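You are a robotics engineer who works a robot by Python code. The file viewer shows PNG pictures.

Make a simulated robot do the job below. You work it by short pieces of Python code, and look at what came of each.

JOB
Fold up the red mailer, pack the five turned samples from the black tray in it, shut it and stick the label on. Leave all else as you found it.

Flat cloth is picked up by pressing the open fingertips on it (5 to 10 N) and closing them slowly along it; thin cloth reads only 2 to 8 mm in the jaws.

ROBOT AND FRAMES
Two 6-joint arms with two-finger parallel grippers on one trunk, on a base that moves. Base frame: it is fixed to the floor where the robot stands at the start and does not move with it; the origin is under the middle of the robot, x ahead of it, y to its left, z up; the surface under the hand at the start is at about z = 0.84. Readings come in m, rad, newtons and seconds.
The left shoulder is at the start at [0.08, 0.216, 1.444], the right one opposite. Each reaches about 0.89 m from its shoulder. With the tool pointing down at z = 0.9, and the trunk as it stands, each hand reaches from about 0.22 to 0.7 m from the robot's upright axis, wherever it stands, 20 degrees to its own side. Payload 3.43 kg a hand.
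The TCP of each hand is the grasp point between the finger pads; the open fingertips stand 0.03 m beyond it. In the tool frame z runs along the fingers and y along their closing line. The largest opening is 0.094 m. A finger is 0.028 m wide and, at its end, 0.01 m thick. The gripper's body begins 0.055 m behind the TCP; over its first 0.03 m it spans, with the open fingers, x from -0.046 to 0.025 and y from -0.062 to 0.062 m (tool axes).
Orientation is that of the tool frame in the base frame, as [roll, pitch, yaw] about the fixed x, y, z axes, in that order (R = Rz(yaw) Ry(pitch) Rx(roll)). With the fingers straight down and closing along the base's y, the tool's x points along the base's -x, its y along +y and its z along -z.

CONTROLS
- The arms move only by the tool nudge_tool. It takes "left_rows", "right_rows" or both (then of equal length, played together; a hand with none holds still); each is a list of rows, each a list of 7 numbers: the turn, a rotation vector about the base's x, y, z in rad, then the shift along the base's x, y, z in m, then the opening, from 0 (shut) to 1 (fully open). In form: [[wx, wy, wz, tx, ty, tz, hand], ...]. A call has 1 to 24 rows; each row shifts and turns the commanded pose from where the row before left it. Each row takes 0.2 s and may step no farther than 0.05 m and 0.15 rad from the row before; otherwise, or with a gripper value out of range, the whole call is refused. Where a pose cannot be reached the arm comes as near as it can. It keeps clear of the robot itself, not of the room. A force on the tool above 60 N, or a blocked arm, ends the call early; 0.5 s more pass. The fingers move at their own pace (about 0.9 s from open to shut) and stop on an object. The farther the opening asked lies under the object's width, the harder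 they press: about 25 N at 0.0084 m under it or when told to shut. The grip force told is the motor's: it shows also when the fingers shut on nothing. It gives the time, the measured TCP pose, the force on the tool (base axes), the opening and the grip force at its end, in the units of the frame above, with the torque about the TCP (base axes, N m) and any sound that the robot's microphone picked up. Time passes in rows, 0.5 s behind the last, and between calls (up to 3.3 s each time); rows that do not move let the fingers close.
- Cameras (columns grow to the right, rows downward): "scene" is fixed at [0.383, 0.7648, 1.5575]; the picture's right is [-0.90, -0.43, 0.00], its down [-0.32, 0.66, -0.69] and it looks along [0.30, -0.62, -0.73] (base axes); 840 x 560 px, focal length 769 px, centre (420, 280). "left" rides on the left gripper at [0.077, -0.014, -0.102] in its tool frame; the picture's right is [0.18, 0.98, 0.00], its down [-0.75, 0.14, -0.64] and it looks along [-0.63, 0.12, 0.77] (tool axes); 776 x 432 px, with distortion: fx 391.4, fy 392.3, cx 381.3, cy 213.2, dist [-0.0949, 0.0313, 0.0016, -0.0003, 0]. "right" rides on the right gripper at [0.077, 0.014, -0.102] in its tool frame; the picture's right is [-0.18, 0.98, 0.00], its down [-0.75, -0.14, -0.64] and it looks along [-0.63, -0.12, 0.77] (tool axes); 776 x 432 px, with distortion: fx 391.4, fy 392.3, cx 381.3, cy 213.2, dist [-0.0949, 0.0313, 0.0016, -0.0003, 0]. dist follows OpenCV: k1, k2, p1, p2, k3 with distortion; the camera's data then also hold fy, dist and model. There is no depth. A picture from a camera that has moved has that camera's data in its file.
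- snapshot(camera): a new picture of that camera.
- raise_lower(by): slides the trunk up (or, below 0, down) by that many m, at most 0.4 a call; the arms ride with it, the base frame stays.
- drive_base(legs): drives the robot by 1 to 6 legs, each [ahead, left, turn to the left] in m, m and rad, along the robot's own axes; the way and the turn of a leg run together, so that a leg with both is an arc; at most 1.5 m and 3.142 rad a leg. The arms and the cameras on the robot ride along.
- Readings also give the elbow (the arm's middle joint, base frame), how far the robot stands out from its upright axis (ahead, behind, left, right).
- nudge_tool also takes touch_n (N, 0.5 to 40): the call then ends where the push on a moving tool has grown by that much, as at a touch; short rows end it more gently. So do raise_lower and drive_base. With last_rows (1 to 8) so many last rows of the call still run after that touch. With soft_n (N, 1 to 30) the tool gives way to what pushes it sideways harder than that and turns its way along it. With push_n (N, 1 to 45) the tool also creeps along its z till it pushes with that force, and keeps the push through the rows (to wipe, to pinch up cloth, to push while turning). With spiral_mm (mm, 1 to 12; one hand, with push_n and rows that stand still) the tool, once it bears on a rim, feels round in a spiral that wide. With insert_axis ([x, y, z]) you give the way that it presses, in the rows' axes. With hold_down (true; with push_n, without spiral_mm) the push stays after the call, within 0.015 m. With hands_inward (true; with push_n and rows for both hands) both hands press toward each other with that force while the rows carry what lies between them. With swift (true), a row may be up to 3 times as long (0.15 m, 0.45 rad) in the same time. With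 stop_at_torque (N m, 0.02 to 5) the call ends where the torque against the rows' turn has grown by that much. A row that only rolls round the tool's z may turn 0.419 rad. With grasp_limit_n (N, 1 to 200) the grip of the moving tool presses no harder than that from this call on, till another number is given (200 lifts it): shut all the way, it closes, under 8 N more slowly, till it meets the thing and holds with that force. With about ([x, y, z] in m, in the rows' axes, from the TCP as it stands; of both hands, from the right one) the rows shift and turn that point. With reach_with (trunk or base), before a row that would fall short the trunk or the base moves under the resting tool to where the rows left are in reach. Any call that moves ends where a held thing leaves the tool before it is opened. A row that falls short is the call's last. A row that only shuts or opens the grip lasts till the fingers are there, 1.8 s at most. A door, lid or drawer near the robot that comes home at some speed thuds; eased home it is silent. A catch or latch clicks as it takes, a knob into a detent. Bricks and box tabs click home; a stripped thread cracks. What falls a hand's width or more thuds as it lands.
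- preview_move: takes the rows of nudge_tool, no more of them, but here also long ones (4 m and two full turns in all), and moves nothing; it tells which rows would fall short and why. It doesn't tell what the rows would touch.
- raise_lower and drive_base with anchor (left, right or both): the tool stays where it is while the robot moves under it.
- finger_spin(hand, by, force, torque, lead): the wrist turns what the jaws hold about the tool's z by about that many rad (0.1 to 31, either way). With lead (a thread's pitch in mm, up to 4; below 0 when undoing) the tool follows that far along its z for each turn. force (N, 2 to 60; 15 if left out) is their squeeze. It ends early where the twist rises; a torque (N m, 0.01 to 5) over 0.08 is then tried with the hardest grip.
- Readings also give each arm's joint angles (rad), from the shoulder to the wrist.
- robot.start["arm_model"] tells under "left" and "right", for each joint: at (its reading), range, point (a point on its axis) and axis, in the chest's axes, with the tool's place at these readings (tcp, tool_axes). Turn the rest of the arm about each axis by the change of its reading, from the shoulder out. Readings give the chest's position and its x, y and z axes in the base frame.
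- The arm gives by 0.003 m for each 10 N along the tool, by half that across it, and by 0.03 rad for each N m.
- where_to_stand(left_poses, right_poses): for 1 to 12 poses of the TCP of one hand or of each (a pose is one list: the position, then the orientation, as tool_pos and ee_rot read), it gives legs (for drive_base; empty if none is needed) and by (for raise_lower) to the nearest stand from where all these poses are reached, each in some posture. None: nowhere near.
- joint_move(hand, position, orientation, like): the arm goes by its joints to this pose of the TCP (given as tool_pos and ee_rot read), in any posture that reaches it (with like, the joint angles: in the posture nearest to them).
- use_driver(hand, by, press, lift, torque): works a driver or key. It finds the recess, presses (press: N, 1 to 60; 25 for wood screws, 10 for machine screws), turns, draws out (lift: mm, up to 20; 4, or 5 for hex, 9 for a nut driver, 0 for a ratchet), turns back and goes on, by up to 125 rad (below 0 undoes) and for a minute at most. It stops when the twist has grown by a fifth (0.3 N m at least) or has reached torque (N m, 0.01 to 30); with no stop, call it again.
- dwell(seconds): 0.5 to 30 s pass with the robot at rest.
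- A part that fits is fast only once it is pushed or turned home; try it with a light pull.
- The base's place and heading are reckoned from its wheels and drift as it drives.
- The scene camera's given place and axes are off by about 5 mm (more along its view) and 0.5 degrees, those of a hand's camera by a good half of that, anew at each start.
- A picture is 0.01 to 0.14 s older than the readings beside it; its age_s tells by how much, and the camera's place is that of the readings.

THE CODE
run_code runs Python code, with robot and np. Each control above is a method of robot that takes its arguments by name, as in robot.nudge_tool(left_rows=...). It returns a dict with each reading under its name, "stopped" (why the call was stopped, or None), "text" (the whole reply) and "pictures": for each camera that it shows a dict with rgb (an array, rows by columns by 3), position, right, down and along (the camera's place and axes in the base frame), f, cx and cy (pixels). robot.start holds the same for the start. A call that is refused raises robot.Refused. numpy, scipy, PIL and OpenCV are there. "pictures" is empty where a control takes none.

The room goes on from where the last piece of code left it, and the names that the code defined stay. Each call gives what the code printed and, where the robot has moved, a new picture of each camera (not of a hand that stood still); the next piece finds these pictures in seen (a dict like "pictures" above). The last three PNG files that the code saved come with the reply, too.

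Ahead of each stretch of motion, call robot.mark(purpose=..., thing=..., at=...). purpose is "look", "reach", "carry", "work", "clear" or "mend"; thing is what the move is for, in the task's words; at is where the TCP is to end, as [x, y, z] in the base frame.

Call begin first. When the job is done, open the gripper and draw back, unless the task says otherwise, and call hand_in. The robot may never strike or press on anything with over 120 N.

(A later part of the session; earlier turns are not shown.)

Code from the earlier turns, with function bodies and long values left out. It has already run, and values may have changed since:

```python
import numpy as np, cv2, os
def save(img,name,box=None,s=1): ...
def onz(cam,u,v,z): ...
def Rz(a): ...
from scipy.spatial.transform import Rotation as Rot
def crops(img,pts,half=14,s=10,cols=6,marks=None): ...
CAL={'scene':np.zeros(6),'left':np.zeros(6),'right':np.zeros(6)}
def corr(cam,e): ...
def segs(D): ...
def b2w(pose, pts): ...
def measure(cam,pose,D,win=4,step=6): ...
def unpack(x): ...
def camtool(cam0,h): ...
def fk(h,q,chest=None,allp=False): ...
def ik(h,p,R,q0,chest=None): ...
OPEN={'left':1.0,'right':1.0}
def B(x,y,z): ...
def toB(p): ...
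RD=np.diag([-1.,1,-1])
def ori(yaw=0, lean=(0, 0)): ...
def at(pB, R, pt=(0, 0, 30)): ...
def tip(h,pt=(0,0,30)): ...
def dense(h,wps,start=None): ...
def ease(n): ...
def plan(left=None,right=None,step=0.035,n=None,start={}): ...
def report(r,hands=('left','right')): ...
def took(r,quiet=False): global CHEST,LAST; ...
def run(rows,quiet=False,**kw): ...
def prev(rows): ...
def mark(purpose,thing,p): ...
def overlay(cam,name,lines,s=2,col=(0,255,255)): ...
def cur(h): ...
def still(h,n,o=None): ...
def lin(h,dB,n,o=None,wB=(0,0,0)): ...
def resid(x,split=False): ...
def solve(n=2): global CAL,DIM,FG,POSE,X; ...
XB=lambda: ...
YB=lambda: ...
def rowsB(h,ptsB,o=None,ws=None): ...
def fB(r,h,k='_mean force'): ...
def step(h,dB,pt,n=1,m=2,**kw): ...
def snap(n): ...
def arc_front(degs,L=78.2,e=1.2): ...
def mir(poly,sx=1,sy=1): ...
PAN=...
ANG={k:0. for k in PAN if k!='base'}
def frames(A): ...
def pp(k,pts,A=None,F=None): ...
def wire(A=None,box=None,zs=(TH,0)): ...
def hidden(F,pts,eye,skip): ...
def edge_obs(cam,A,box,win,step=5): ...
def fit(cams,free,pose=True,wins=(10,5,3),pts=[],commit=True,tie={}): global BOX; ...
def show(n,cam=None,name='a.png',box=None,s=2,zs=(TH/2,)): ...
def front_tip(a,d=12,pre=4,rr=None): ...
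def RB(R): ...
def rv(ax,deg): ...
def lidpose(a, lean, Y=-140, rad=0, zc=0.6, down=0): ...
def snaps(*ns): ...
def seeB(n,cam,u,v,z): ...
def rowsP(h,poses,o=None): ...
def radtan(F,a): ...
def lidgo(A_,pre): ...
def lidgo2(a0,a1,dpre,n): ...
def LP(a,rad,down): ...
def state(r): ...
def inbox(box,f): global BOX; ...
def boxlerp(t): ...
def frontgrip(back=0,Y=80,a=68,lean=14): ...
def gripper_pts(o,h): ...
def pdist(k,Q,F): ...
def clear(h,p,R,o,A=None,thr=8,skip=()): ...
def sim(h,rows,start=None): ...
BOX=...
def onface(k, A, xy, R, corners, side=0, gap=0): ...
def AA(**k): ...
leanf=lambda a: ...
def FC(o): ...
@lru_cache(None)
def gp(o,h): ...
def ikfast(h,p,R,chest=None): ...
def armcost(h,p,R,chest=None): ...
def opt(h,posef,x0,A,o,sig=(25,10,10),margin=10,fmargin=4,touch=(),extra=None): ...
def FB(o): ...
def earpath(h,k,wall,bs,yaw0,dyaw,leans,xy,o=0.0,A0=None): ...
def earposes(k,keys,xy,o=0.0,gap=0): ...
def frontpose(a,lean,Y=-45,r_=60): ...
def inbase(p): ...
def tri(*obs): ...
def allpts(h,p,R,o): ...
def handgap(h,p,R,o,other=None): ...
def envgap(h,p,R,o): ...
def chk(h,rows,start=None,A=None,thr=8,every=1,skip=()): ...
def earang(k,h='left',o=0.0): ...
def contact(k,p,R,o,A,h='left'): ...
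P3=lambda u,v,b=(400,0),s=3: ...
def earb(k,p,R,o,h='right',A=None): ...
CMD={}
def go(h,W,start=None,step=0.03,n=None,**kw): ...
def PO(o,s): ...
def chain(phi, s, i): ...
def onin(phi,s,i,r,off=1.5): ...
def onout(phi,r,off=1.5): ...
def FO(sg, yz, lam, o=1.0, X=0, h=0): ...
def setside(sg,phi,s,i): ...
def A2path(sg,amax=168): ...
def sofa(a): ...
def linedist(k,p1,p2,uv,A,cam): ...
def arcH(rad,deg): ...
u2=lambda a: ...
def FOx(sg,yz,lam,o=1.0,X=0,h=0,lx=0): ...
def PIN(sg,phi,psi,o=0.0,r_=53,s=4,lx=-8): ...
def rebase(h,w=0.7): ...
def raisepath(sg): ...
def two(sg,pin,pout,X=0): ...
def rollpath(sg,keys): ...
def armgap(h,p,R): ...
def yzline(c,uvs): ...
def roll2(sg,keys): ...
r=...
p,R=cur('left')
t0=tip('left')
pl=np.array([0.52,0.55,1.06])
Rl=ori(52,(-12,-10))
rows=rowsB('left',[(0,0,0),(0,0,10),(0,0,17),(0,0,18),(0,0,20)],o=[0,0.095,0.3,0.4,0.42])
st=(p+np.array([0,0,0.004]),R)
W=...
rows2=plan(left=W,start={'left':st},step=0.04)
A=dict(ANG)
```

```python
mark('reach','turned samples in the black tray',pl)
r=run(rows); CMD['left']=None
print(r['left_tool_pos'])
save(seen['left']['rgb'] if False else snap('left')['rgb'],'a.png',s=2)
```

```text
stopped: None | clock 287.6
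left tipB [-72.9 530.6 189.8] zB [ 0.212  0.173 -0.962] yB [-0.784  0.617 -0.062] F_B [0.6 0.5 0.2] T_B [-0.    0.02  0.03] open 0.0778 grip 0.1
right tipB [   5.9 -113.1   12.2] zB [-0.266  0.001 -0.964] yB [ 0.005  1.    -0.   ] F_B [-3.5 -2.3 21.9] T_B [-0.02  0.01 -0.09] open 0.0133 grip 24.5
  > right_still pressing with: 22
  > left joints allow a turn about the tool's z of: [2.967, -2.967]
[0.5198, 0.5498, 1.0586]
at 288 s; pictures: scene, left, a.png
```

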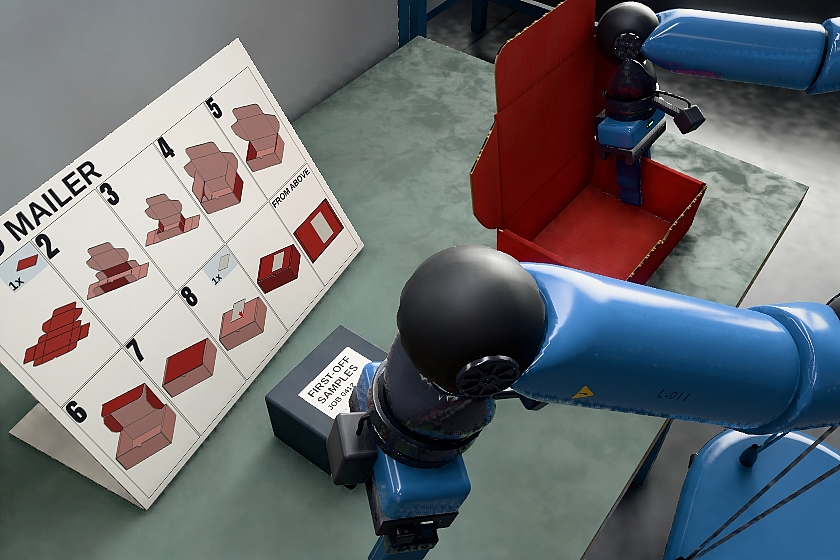

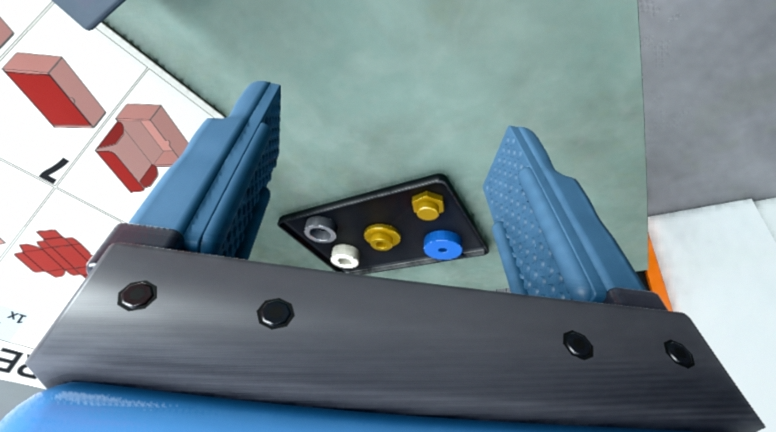

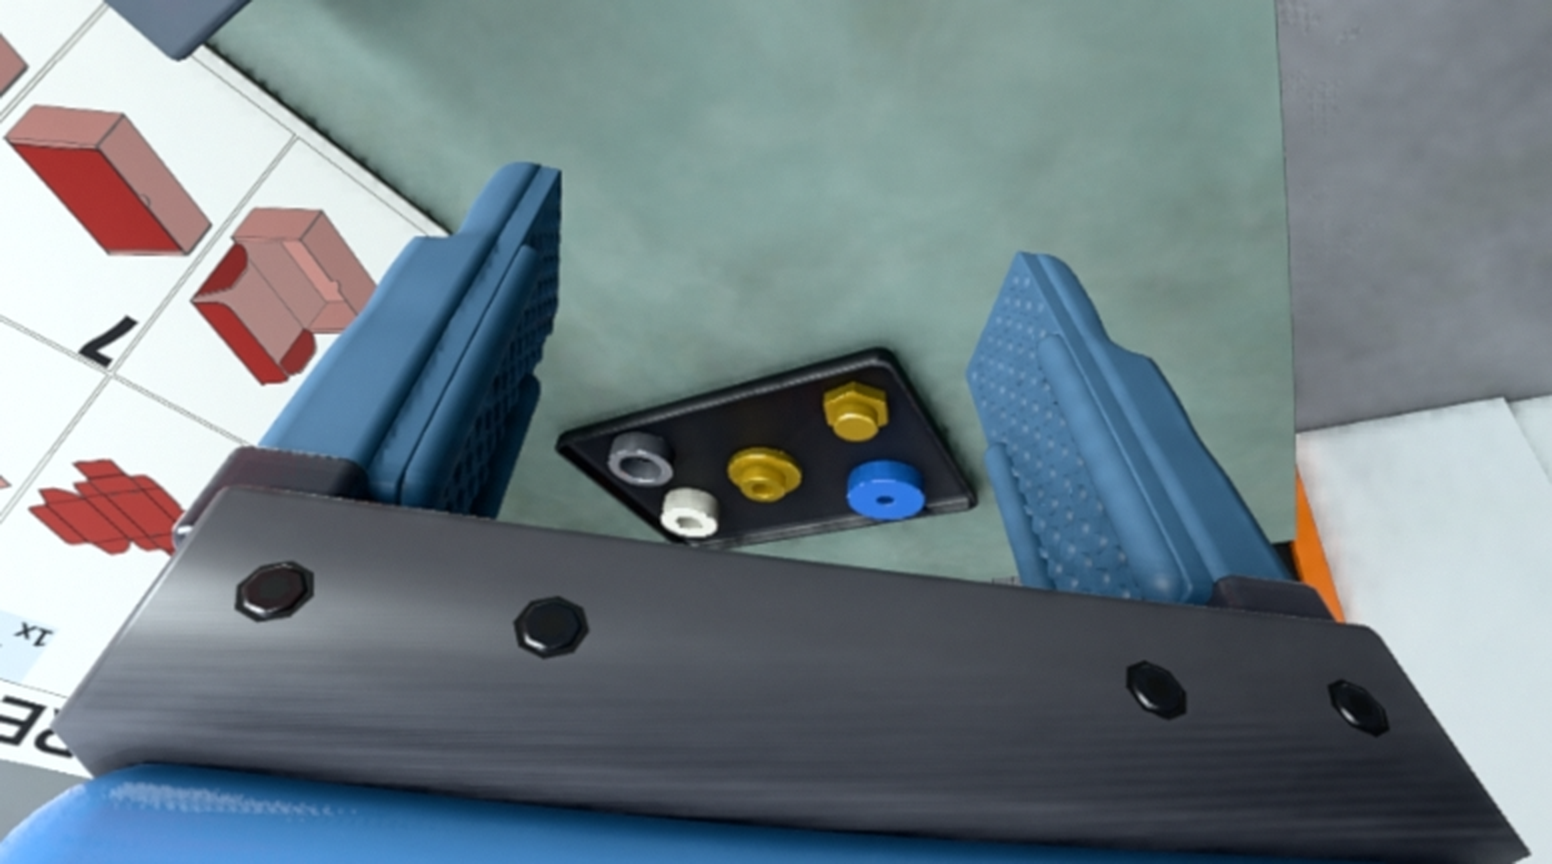

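```python
LK1=snap('left'); c1=corr(LK1,CAL['left'])
save(np.rot90(LK1['rgb'][160:290,265:505],2),'a.png',s=6)
for n,uv,z in [('tray c1',(278,220),.85),('tray c2',(443,174),.85),('tray c3',(488,252),.85),('tray c4',(346,274),.85),('edge',(638,0),.84),('edge',(647,200),.84),('edge far',(647,270),.84),('steel',(320,232),.865),('white',(344.5,260),.865),('flange',(382,243),.865),('hex',(428,213),.865),('blue',(442.5,249),.865),('wallfoot',(650,216),0),('wallfoot2',(750,200),0)]:
    print(n,onz(c1,*uv,z).round(3))
```

```text
tray c1 [0.876 0.708 0.85 ]
tray c2 [0.637 0.75  0.85 ]
tray c3 [0.674 0.921 0.85 ]
tray c4 [0.906 0.873 0.85 ]
edge [0.424 0.677 0.84 ]
edge [0.471 0.922 0.84 ]
edge far [0.505 1.098 0.84 ]
steel [0.826 0.745 0.865]
white [0.852 0.818 0.865]
flange [0.771 0.809 0.865]
hex [0.68  0.784 0.865]
blue [0.71  0.861 0.865]
wallfoot [0.523 2.311 0.   ]
wallfoot2 [0.146 2.399 0.   ]
at 288 s; pictures: a.png
```

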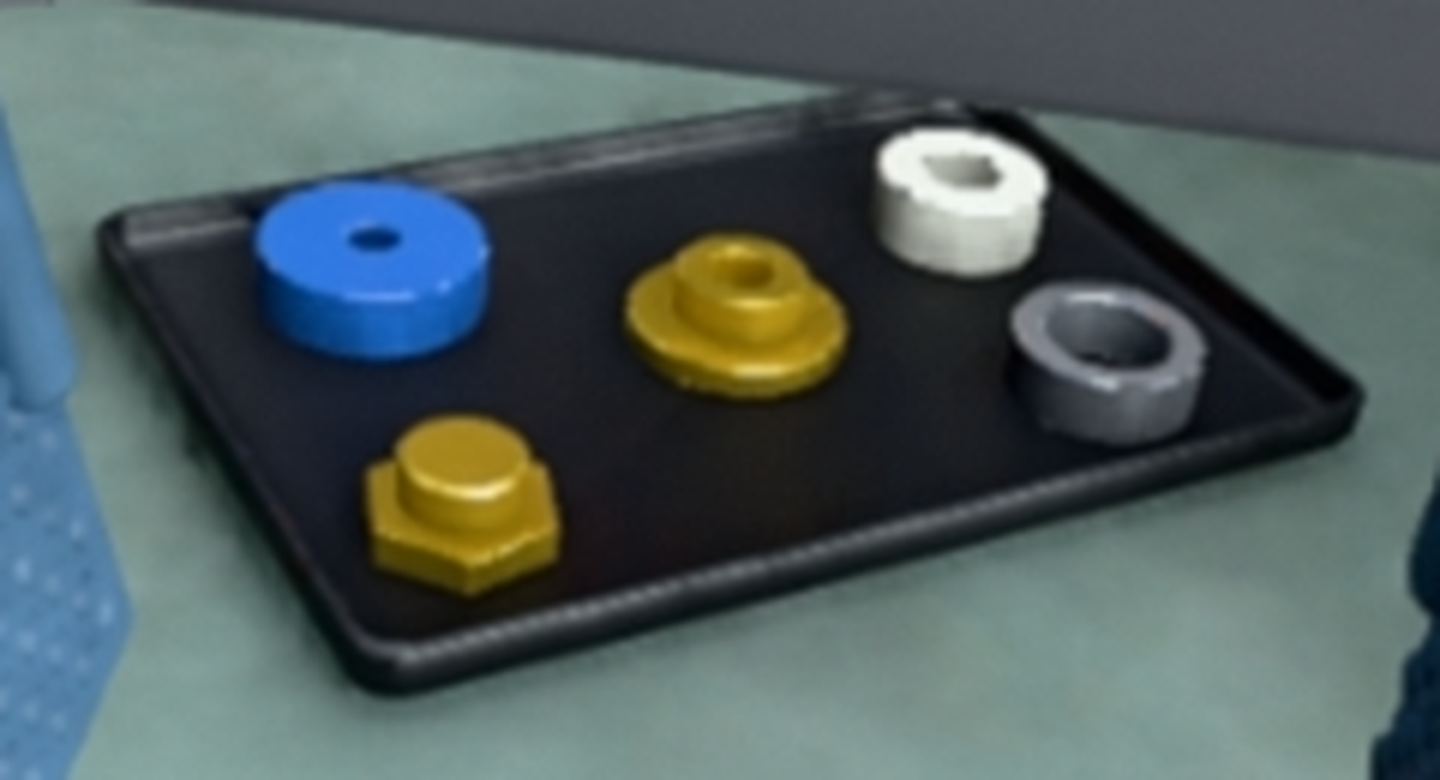

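```python
TA=np.radians(-10.7); U=np.array([np.cos(TA),np.sin(TA)]); V=np.array([-U[1],U[0]])
def chest_at(u,v,hd,dz): 
    xy=u*U+v*V; return (np.array([xy[0],xy[1],1.444+dz]),Rz(np.radians(hd)))
def oriW(az,lean,side=0):   # az: world heading of the reach (deg); lean toward the robot about the closing axis
    return Rz(np.radians(az))@Rot.from_euler('x',-side,degrees=True).as_matrix()@Rot.from_euler('y',-lean,degrees=True).as_matrix()@RD
SAM={'steel':(0.826,0.745),'white':(0.852,0.818),'flange':(0.771,0.809),'hex':(0.68,0.784),'blue':(0.71,0.861)}
print(PAN['wL'],PAN['tuck'],PAN['lid'],PAN['beL'],PAN['front'])
for hd,v,dz in [(-20,0.39,-0.12),(-20,0.41,-0.12),(-20,0.39,-0.15),(-20,0.37,-0.18),(-25,0.39,-0.12)]:
    ch=chest_at(0,v,hd,dz); sh=ch[0]+ch[1]@np.array([0.08,0.216,0]); print('--',hd,v,dz,sh.round(3))
    out=[]
    for n,(x,y) in SAM.items():
        az=np.degrees(np.arctan2(y-sh[1],x-sh[0])); R_=oriW(az,22); p_=np.array([x,y,0.85])-R_[:,2]*0.03
        k=ikfast('left',p_,R_,ch); out.append('%s az%d D%.3f q6 %.2f'%(n,az,k['D'],k['q6']))
    print(out); out=[]
    for X,Y in [(22,-60),(22,0),(22,60),(-24,-30),(-24,30)]:
        R_=oriW(-12.3-25,15); p_=B(X,Y,10)-R_[:,2]*0.03
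        k=ikfast('left',p_,R_,ch); out.append('%d,%d az%d D%.3f q6 %.2f'%(X,Y,np.degrees(k['az']),k['D'],k['q6']))
    print(out)
    for rad,ln in [(0.48,22),(0.48,30)]:
        R_=oriW(-12,ln); p_=np.r_[sh[:2]+rad*U,0.95]-R_[:,2]*0.03; k=ikfast('left',p_,R_,ch); print('transit',rad,ln,'D%.3f q6 %.2f elbow z %.3f'%(k['D'],k['q6'],sh[2]+0.3643*np.sin(k['up'])))
```

```text
('lid', (0, 106.5), (0, 1), [(157, 106.5), (158, 117), (165, 132), (180, 148), (198, 161.5), (222, 174.8), (273, 174.8), (297, 106.5)]) ('lid', (304.2, 0), (1, 0), [(304.2, 102.2), (357, 102.2), (370, 97), (375.3, 84), (375.3, -84), (370, -97), (357, -102.2), (304.2, -102.2)]) ('back', (154.7, 0), (1, 0), [(154.7, 106.5), (304.2, 106.5), (304.2, -106.5), (154.7, -106.5)]) ('back', (0, 114.7), (0, 1), [(80, 114.7), (80, 183.5), (84, 187.3), (137, 187.3), (149.5, 163.5), (152.5, 114.7)]) ('base', (-76.7, 0), (-1, 0), [(-76.7, 116.2), (-154.9, 116.2), (-154.9, 11), (-147, 8), (-144, 0), (-147, -8), (-154.9, -11), (-154.9, -116.2), (-76.7, -116.2)])
-- -20 0.39 -0.12 [0.221 0.559 1.324]
['steel az17 D0.602 q6 1.39', 'white az22 D0.647 q6 1.25', 'flange az24 D0.576 q6 1.45', 'hex az26 D0.495 q6 1.59', 'blue az31 D0.550 q6 1.50']
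['22,-60 az-48 D0.656 q6 1.38', '22,0 az-44 D0.611 q6 1.54', '22,60 az-40 D0.569 q6 1.63', '-24,-30 az-50 D0.610 q6 1.55', '-24,30 az-46 D0.565 q6 1.65']
transit 0.48 22 D0.422 q6 1.92 elbow z 0.984
transit 0.48 30 D0.401 q6 1.76 elbow z 0.973
-- -20 0.41 -0.12 [0.225 0.578 1.324]
['steel az15 D0.594 q6 1.41', 'white az20 D0.637 q6 1.29', 'flange az22 D0.566 q6 1.48', 'hex az24 D0.485 q6 1.60', 'blue az30 D0.538 q6 1.52']
['22,-60 az-49 D0.672 q6 1.29', '22,0 az-45 D0.626 q6 1.49', '22,60 az-42 D0.583 q6 1.60', '-24,-30 az-51 D0.626 q6 1.51', '-24,30 az-48 D0.580 q6 1.62']
transit 0.48 22 D0.422 q6 1.92 elbow z 0.984
transit 0.48 30 D0.401 q6 1.76 elbow z 0.973
-- -20 0.39 -0.15 [0.221 0.559 1.294]
['steel az17 D0.590 q6 1.48', 'white az22 D0.636 q6 1.34', 'flange az24 D0.564 q6 1.54', 'hex az26 D0.480 q6 1.67', 'blue az31 D0.537 q6 1.59']
['22,-60 az-48 D0.646 q6 1.48', '22,0 az-44 D0.600 q6 1.62', '22,60 az-40 D0.557 q6 1.71', '-24,-30 az-50 D0.598 q6 1.64', '-24,30 az-46 D0.552 q6 1.73']
transit 0.48 22 D0.412 q6 2.01 elbow z 0.961
transit 0.48 30 D0.389 q6 1.86 elbow z 0.949
-- -20 0.37 -0.18 [0.218 0.539 1.264]
['steel az18 D0.588 q6 1.54', 'white az23 D0.636 q6 1.39', 'flange az25 D0.563 q6 1.60', 'hex az27 D0.478 q6 1.75', 'blue az33 D0.538 q6 1.65']
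['22,-60 az-47 D0.620 q6 1.62', '22,0 az-43 D0.574 q6 1.74', '22,60 az-39 D0.532 q6 1.82', '-24,-30 az-49 D0.572 q6 1.75', '-24,30 az-45 D0.526 q6 1.84']
transit 0.48 22 D0.404 q6 2.09 elbow z 0.940
transit 0.48 30 D0.379 q6 1.95 elbow z 0.927
-- -25 0.39 -0.12 [0.236 0.545 1.324]
['steel az18 D0.593 q6 1.42', 'white az23 D0.639 q6 1.28', 'flange az26 D0.570 q6 1.47', 'hex az28 D0.489 q6 1.59', 'blue az33 D0.546 q6 1.51']
['22,-60 az-44 D0.640 q6 1.46', '22,0 az-40 D0.594 q6 1.58', '22,60 az-36 D0.552 q6 1.66', '-24,-30 az-46 D0.594 q6 1.60', '-24,30 az-42 D0.548 q6 1.68']
transit 0.48 22 D0.422 q6 1.92 elbow z 0.984
transit 0.48 30 D0.401 q6 1.76 elbow z 0.973
at 288 s; pictures: none, as the robot has not moved
```

```python
p,R=cur('right'); t0=tip('right'); print(t0)
pr=np.array([0.31,-0.44,1.07]); Rr_=oriW(-30,30); print(ikfast('right',pr,Rr_))
rowsR=rowsB('right',[(0,0,0),(0,0,8),(0,0,13),(0,0,14),(0,0,15)],o=[0,0.0,0.3,0.4,0.42])
st=(p+np.array([0,0,0.003]),R); OPEN['right']=0.42
W=[(*at((0,-113.5,40),ori(0,(3,0))),0.45),(*at((-12,-114,100),ori(0,(-12,0))),0.45),(*at((-40,-200,160),ori(-5,(-20,3))),0.45),(pr,Rr_,0.45)]
rows2=plan(right=W,start={'right':st},step=0.04)
A=dict(ANG); A.update(back=86,lid=13)
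chk('right',rows2,start=st,A=A,skip=('oR','sR','iR','feR','beR'),every=1)
rowsR['right_rows']+=rows2['right_rows']; print(len(rowsR['right_rows']))
print(max(np.linalg.norm(w[3:6]) for w in rowsR['right_rows']),max(np.linalg.norm(w[:3]) for w in rowsR['right_rows']))
print(robot.preview_move(**rowsR)['text'])
```

```text
[   5.9359 -113.1495   12.1663]
{'D': np.float64(0.2990027091720066), 'el': np.float64(2.4656803996313696), 'q5': np.float64(0.17751849295170696), 'q6': np.float64(1.729921201495063), 'q7': np.float64(-0.28668175184001216), 'az': np.float64(-0.882730615933228), 'up': np.float64(-1.7063523769294666)}
0 [   5. -113.   19.] 0.43 {'body/lid': -1.1, 'body/wR': -1.5, 'wrist/lid': -1.4, 'wrist/tuck': -0.7, 'wrist/wR': -1.3} hand 498.7 env (400, 303) D0.577 q6 1.83 q7 0.49 el 1.36
1 [   2. -113.   29.] 0.44 {'body/lid': 3.3, 'body/wR': -0.9, 'wrist/lid': -1.4, 'wrist/tuck': -1.2, 'wrist/wR': -1.4} hand 496.1 env (401, 316) D0.551 q6 1.81 q7 0.50 el 1.49
2 [  -2. -113.   50.] 0.45 {'wrist/tuck': 5.0} hand 486.4 env (404, 330) D0.514 q6 1.80 q7 0.53 el 1.67
3 [  -7. -113.   81.] 0.45 {} hand 476.8 env (409, 342) D0.472 q6 1.80 q7 0.56 el 1.84
4 [ -16. -117.  109.] 0.45 {} hand 474.6 env (419, 356) D0.435 q6 1.81 q7 0.59 el 1.99
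5 [ -27. -145.  134.] 0.45 {} hand 496.1 env (452, 385) D0.397 q6 1.85 q7 0.58 el 2.13
6 [ -37. -183.  154.] 0.45 {} hand 529.0 env (493, 421) D0.358 q6 1.86 q7 0.53 el 2.27
7 [ -44. -218.  165.] 0.45 {} hand 559.5 env (528, 452) D0.332 q6 1.85 q7 0.48 el 2.36
8 [ -50. -252.  174.] 0.45 {} hand 590.7 env (562, 482) D0.311 q6 1.83 q7 0.41 el 2.43
9 [ -55. -288.  182.] 0.45 {} hand 623.6 env (597, 514) D0.293 q6 1.80 q7 0.32 el 2.49
10 [ -59. -325.  189.] 0.45 {} hand 658.2 env (633, 546) D0.280 q6 1.77 q7 0.21 el 2.53
11 [ -61. -363.  195.] 0.45 {} hand 694.3 env (669, 580) D0.273 q6 1.74 q7 0.08 el 2.55
12 [ -63. -403.  200.] 0.45 {} hand 731.9 env (707, 615) D0.273 q6 1.73 q7 -0.05 el 2.55
13 [ -62. -444.  203.] 0.45 {} hand 769.6 env (746, 650) D0.281 q6 1.73 q7 -0.18 el 2.52
14 [ -61. -476.  204.] 0.45 {} hand 798.0 env (775, 678) D0.292 q6 1.73 q7 -0.26 el 2.49
15 [ -60. -492.  204.] 0.45 {} hand 811.6 env (789, 691) D0.299 q6 1.73 q7 -0.29 el 2.47
20
0.04449276729078689 0.12768575598275336
right hand would fall short: row 17, 18, 19, 20 (row 17: the arm would meet the robot's body; short by 0.014 m and 0.017 rad; no clear posture reaches the last pose from here; it does with the base 0.071 m ahead and 0.071 to the left; it does with the tool turned by [-0.052, 0.244, -0.087] rad about the base axes; with reach_with the robot looks for a place from which the rows are in reach)
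at 288 s; pictures: scene
```

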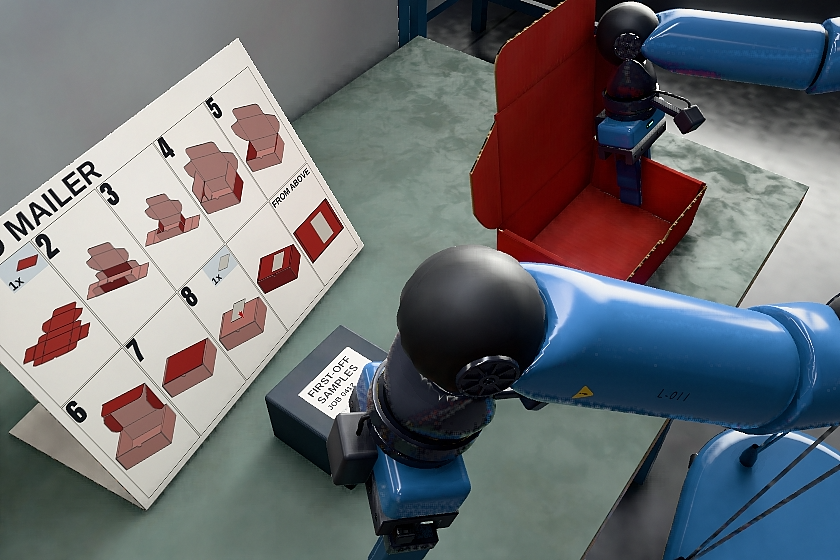

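```python
pr=np.array([0.385,-0.46,1.07]); Rr_=oriW(-20,24); print(ikfast('right',pr,Rr_))
OPEN['right']=0.0
rowsR=rowsB('right',[(0,0,0),(0,0,8),(0,0,13),(0,0,14),(0,0,15)],o=[0,0.0,0.3,0.4,0.42]); OPEN['right']=0.42
W=[(*at((0,-113.5,40),ori(0,(3,0))),0.45),(*at((-10,-114,100),ori(0,(-12,0))),0.45),(*at((-20,-200,155),ori(-2,(-18,0))),0.45),(pr,Rr_,0.45)]
rows2=plan(right=W,start={'right':st},step=0.04)
rowsR['right_rows']+=rows2['right_rows']
t=robot.preview_move(**rowsR)['text']; print(t)
if t.startswith('every'):
    mark('clear','right wall of the red mailer',pr)
    r=run(rowsR); CMD['right']=None
```

```text
{'D': np.float64(0.3663067725193155), 'el': np.float64(2.2382059657659483), 'q5': np.float64(0.16929396720121742), 'q6': np.float64(1.8727357760599115), 'q7': np.float64(-0.32765863095075637), 'az': np.float64(-0.7590203795199573), 'up': np.float64(-1.4424420271189762)}
every row is in reach
stopped: None | clock 292.8
left tipB [-70.9 530.9 189.5] zB [ 0.208  0.173 -0.963] yB [-0.785  0.617 -0.059] F_B [-0.5 -0.2  0. ] T_B [0.01 0.   0.01] open 0.0756 grip 0.1
right tipB [  13.3 -492.8  205.9] zB [ 0.39  -0.053 -0.919] yB [ 0.13   0.992 -0.002] F_B [-0.3  0.4 -0.3] T_B [-0.03  0.03 -0.02] open 0.0423 grip 0.0
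  > right joints allow a turn about the tool's z of: [3.316, -2.618]
at 293 s; pictures: scene, right
```

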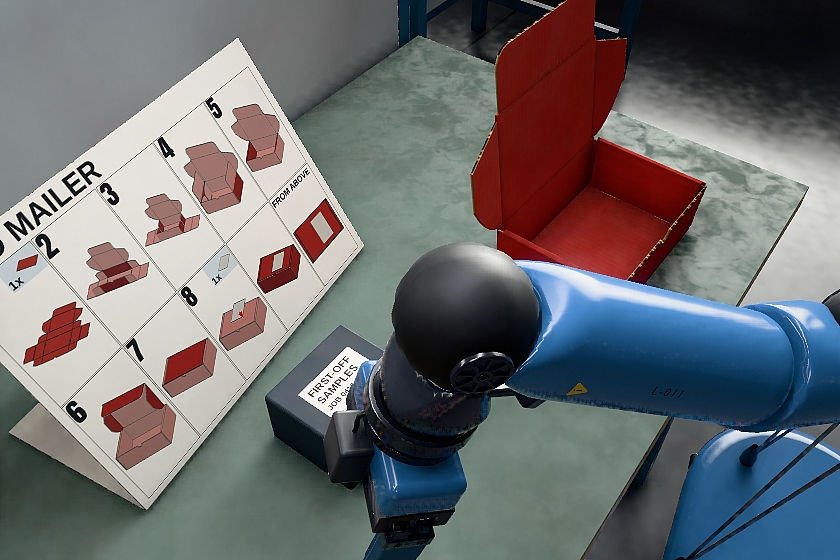

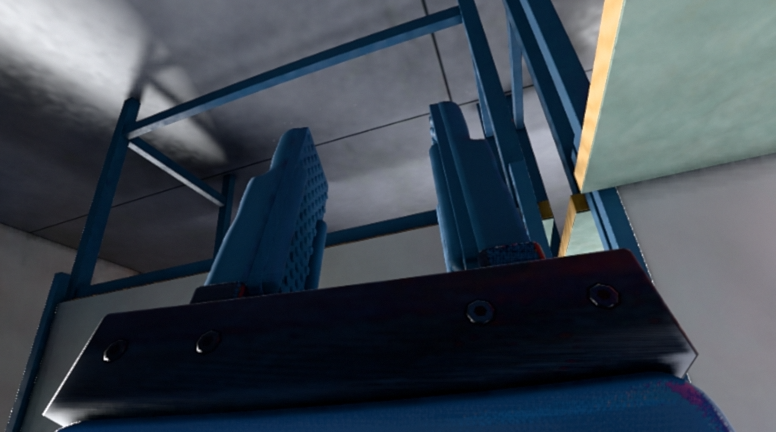

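```python
sc=snap('scene'); SC_FOLDED=sc
A,bx=fit([('scene',sc)],['front','back','lid','tuck','wL','wR'],wins=(5,3,2))
show('scene',sc,'a.png',box=(440,0,740,300),s=4)
save(255*(sc['rgb']/255.)**0.7,'b.png',box=(440,0,740,300),s=4)
```

```text
obs [{'base': 26, 'front': 38, 'back': 8, 'lid': 3, 'tuck': 19, 'beL': 6, 'wL': 32, 'oL': 5, 'sL': 1, 'feR': 11, 'beR': 8, 'wR': 17, 'oR': 40, 'sR': 28, 'iR': 16}] rms 2.07
box moved [ 1.3 -2.2  0. ] 0.13 {'front': 87.9, 'back': 83.1, 'lid': -1.1, 'tuck': -0.2, 'wL': 10.6, 'wR': 9.9}
at 293 s; pictures: a.png, b.png
```

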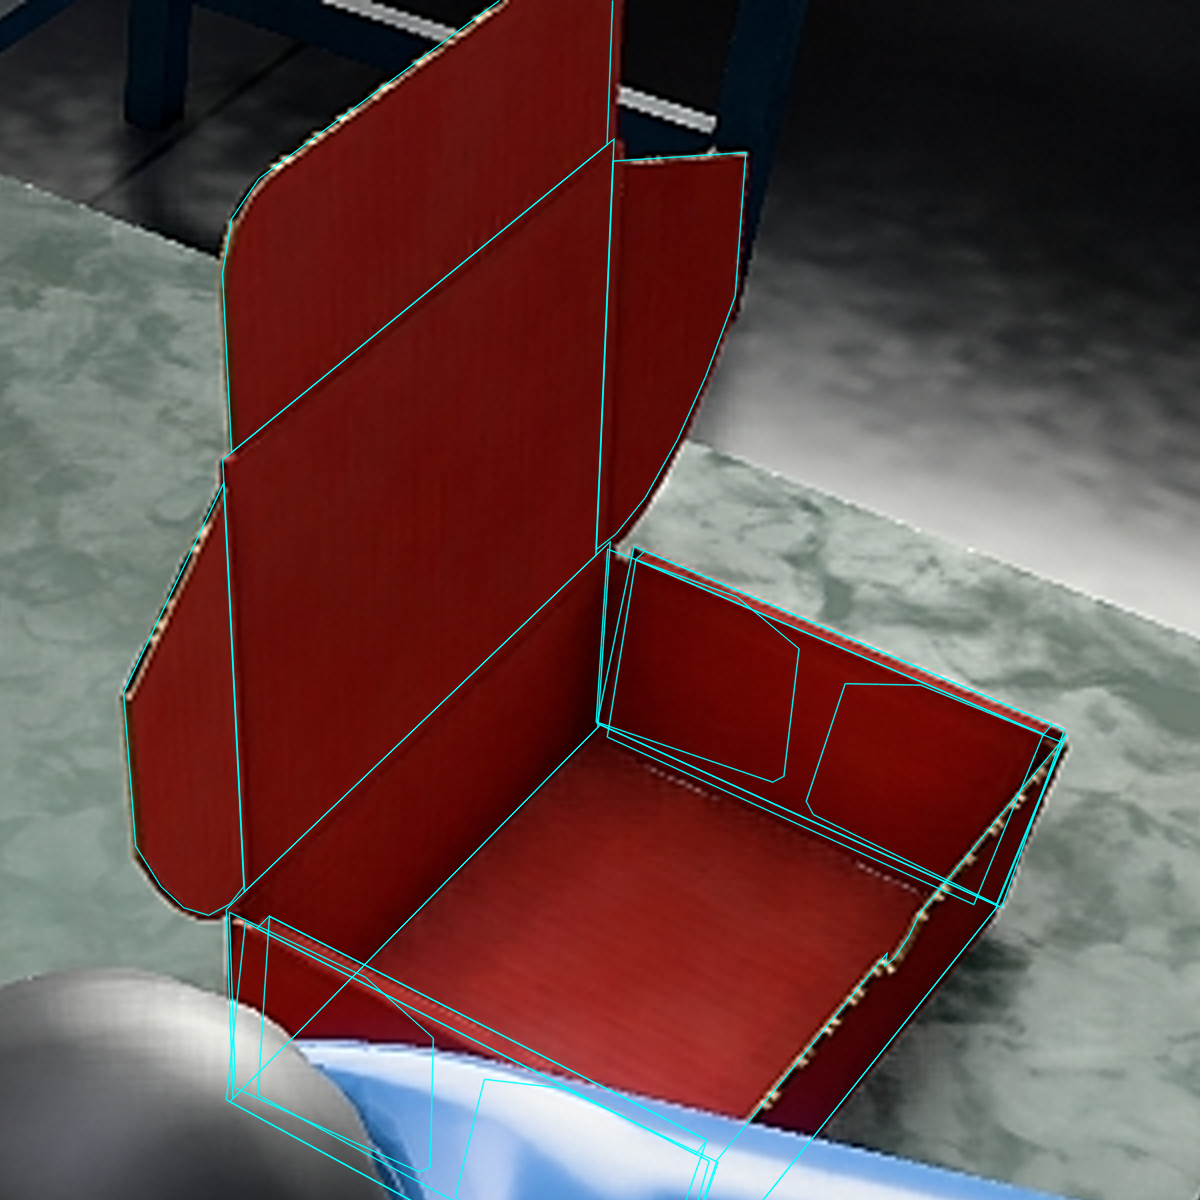

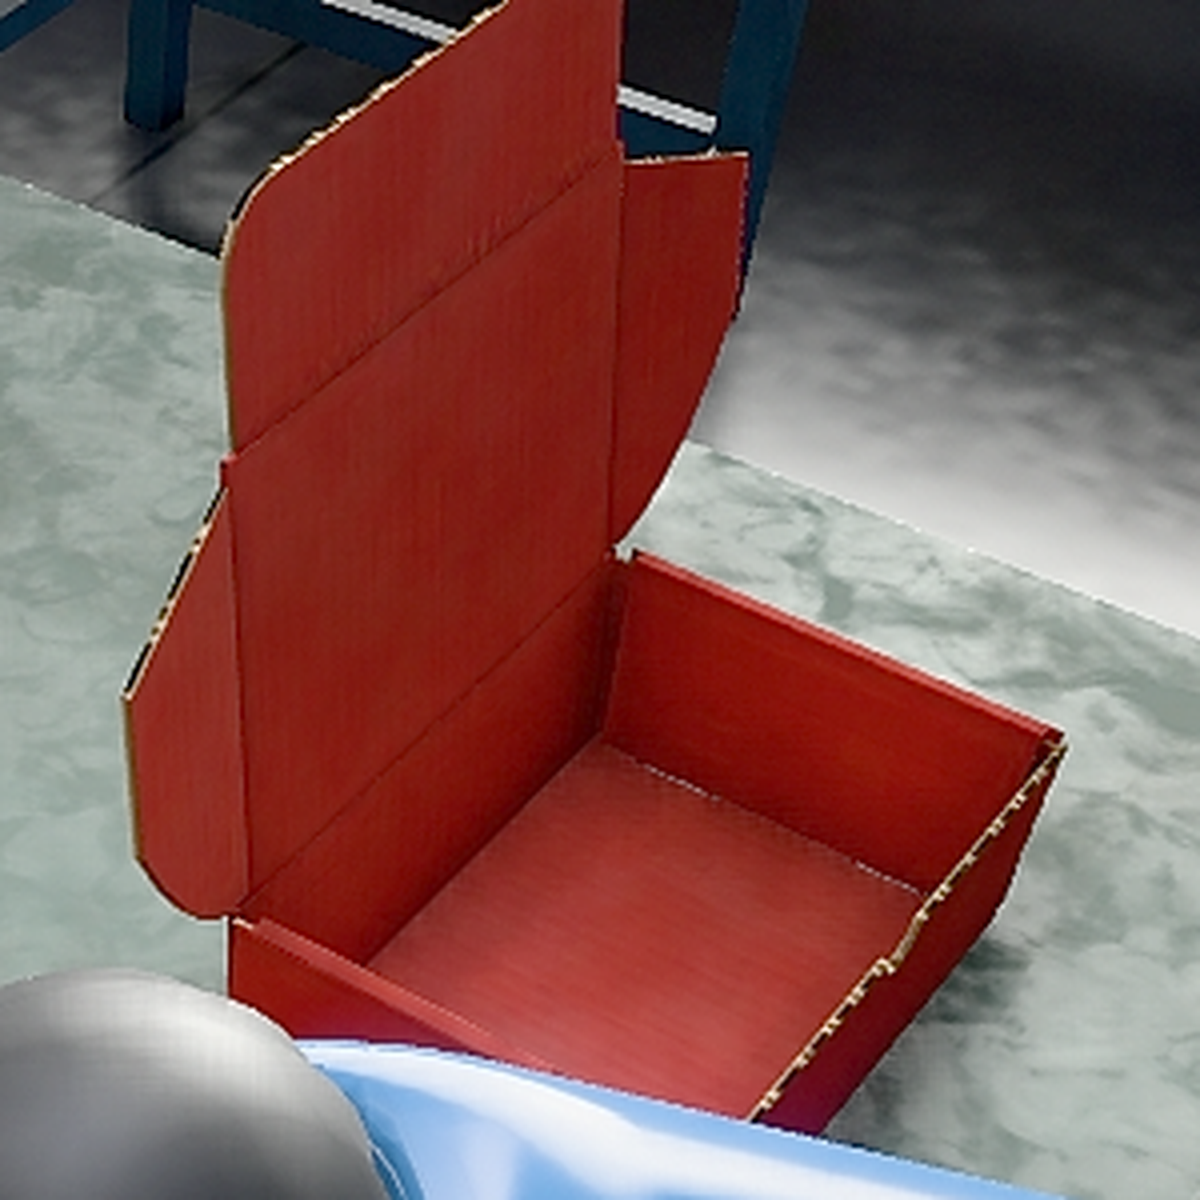

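```python
BOXW=BOX.copy(); CALW={k:np.array(v).copy() for k,v in CAL.items()}
mark('reach','turned samples in the black tray',(0.749,0.722,1.06))
r=took(robot.drive_base(legs=[[0.004,0.392,-0.349]]),quiet=True); print(r['text'])
```

```text
clock: 296.0
left_tool_pos: [0.7416, 0.7182, 1.0563]
left_ee_rot: [-3.078, 0.266, -2.773]
left_force: [-0.8, -0.7, -0.2]
left_ft_torque: [-0.03, 0.02, 0.0]
left_opening: 0.0756
left_finger_force: 0.2
left_joint angles: [0.668, 0.485, 0.0, 1.569, 0.052, -1.784, 0.049]
left_elbow: [0.4043, 0.6122, 1.1381]
right_tool_pos: [0.275, -0.1894, 1.0736]
right_ee_rot: [-3.139, 0.406, 2.462]
right_force: [-0.2, 0.0, 0.4]
right_ft_torque: [-0.04, -0.02, 0.0]
right_opening: 0.0423
right_finger_force: 0.0
right_joint angles: [0.761, 0.03, 0.0, 2.25, 0.168, -1.901, -0.332]
right_elbow: [0.094, 0.0991, 1.0857]
trunk travel left (down, up): [-0.776, 0.064]
robot x, y, heading: [0.0638, 0.3707, -0.332]
stands out: [0.57, 0.352, 0.602, 0.504]
chest position: [0.0675, 0.3716, 1.4435]
chest axes: [[0.9437, -0.3309, -0.0003], [0.3309, 0.9437, -0.0011], [0.0007, 0.001, 1.0]]
at 296 s; pictures: scene, right, left
```

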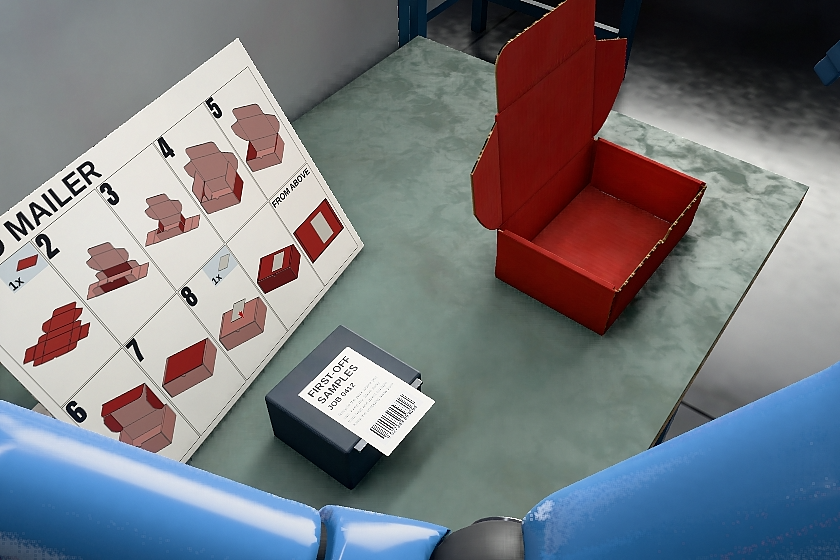

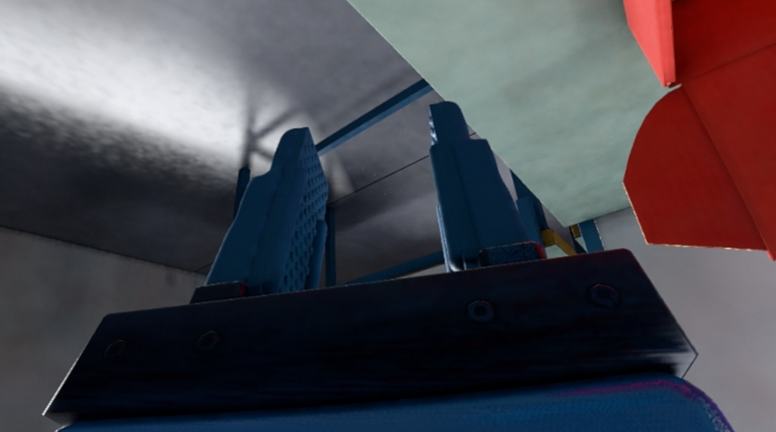

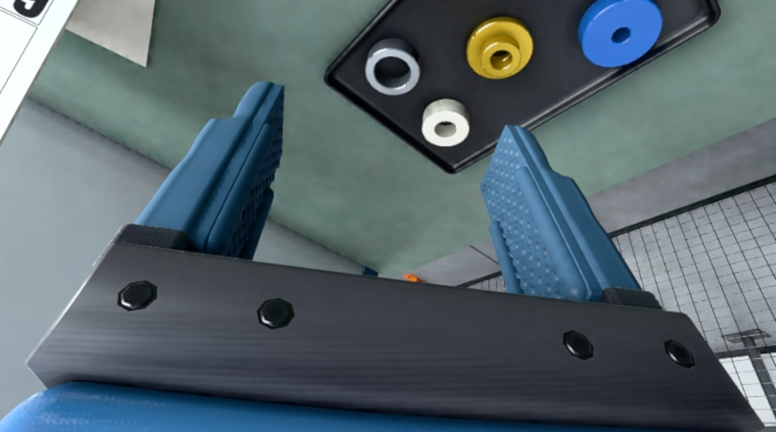

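```python
LK2=snap('left'); c2=corr(LK2,CAL['left']); RK2=snap('right')
save(LK2['rgb'],'a.png',box=(315,0,555,185),s=6)
save(LK2['rgb'],'b.png',box=(540,0,740,130),s=6)
show('right',RK2,'c.png',s=2)
```

```text
at 296 s; pictures: a.png, b.png, c.png
```

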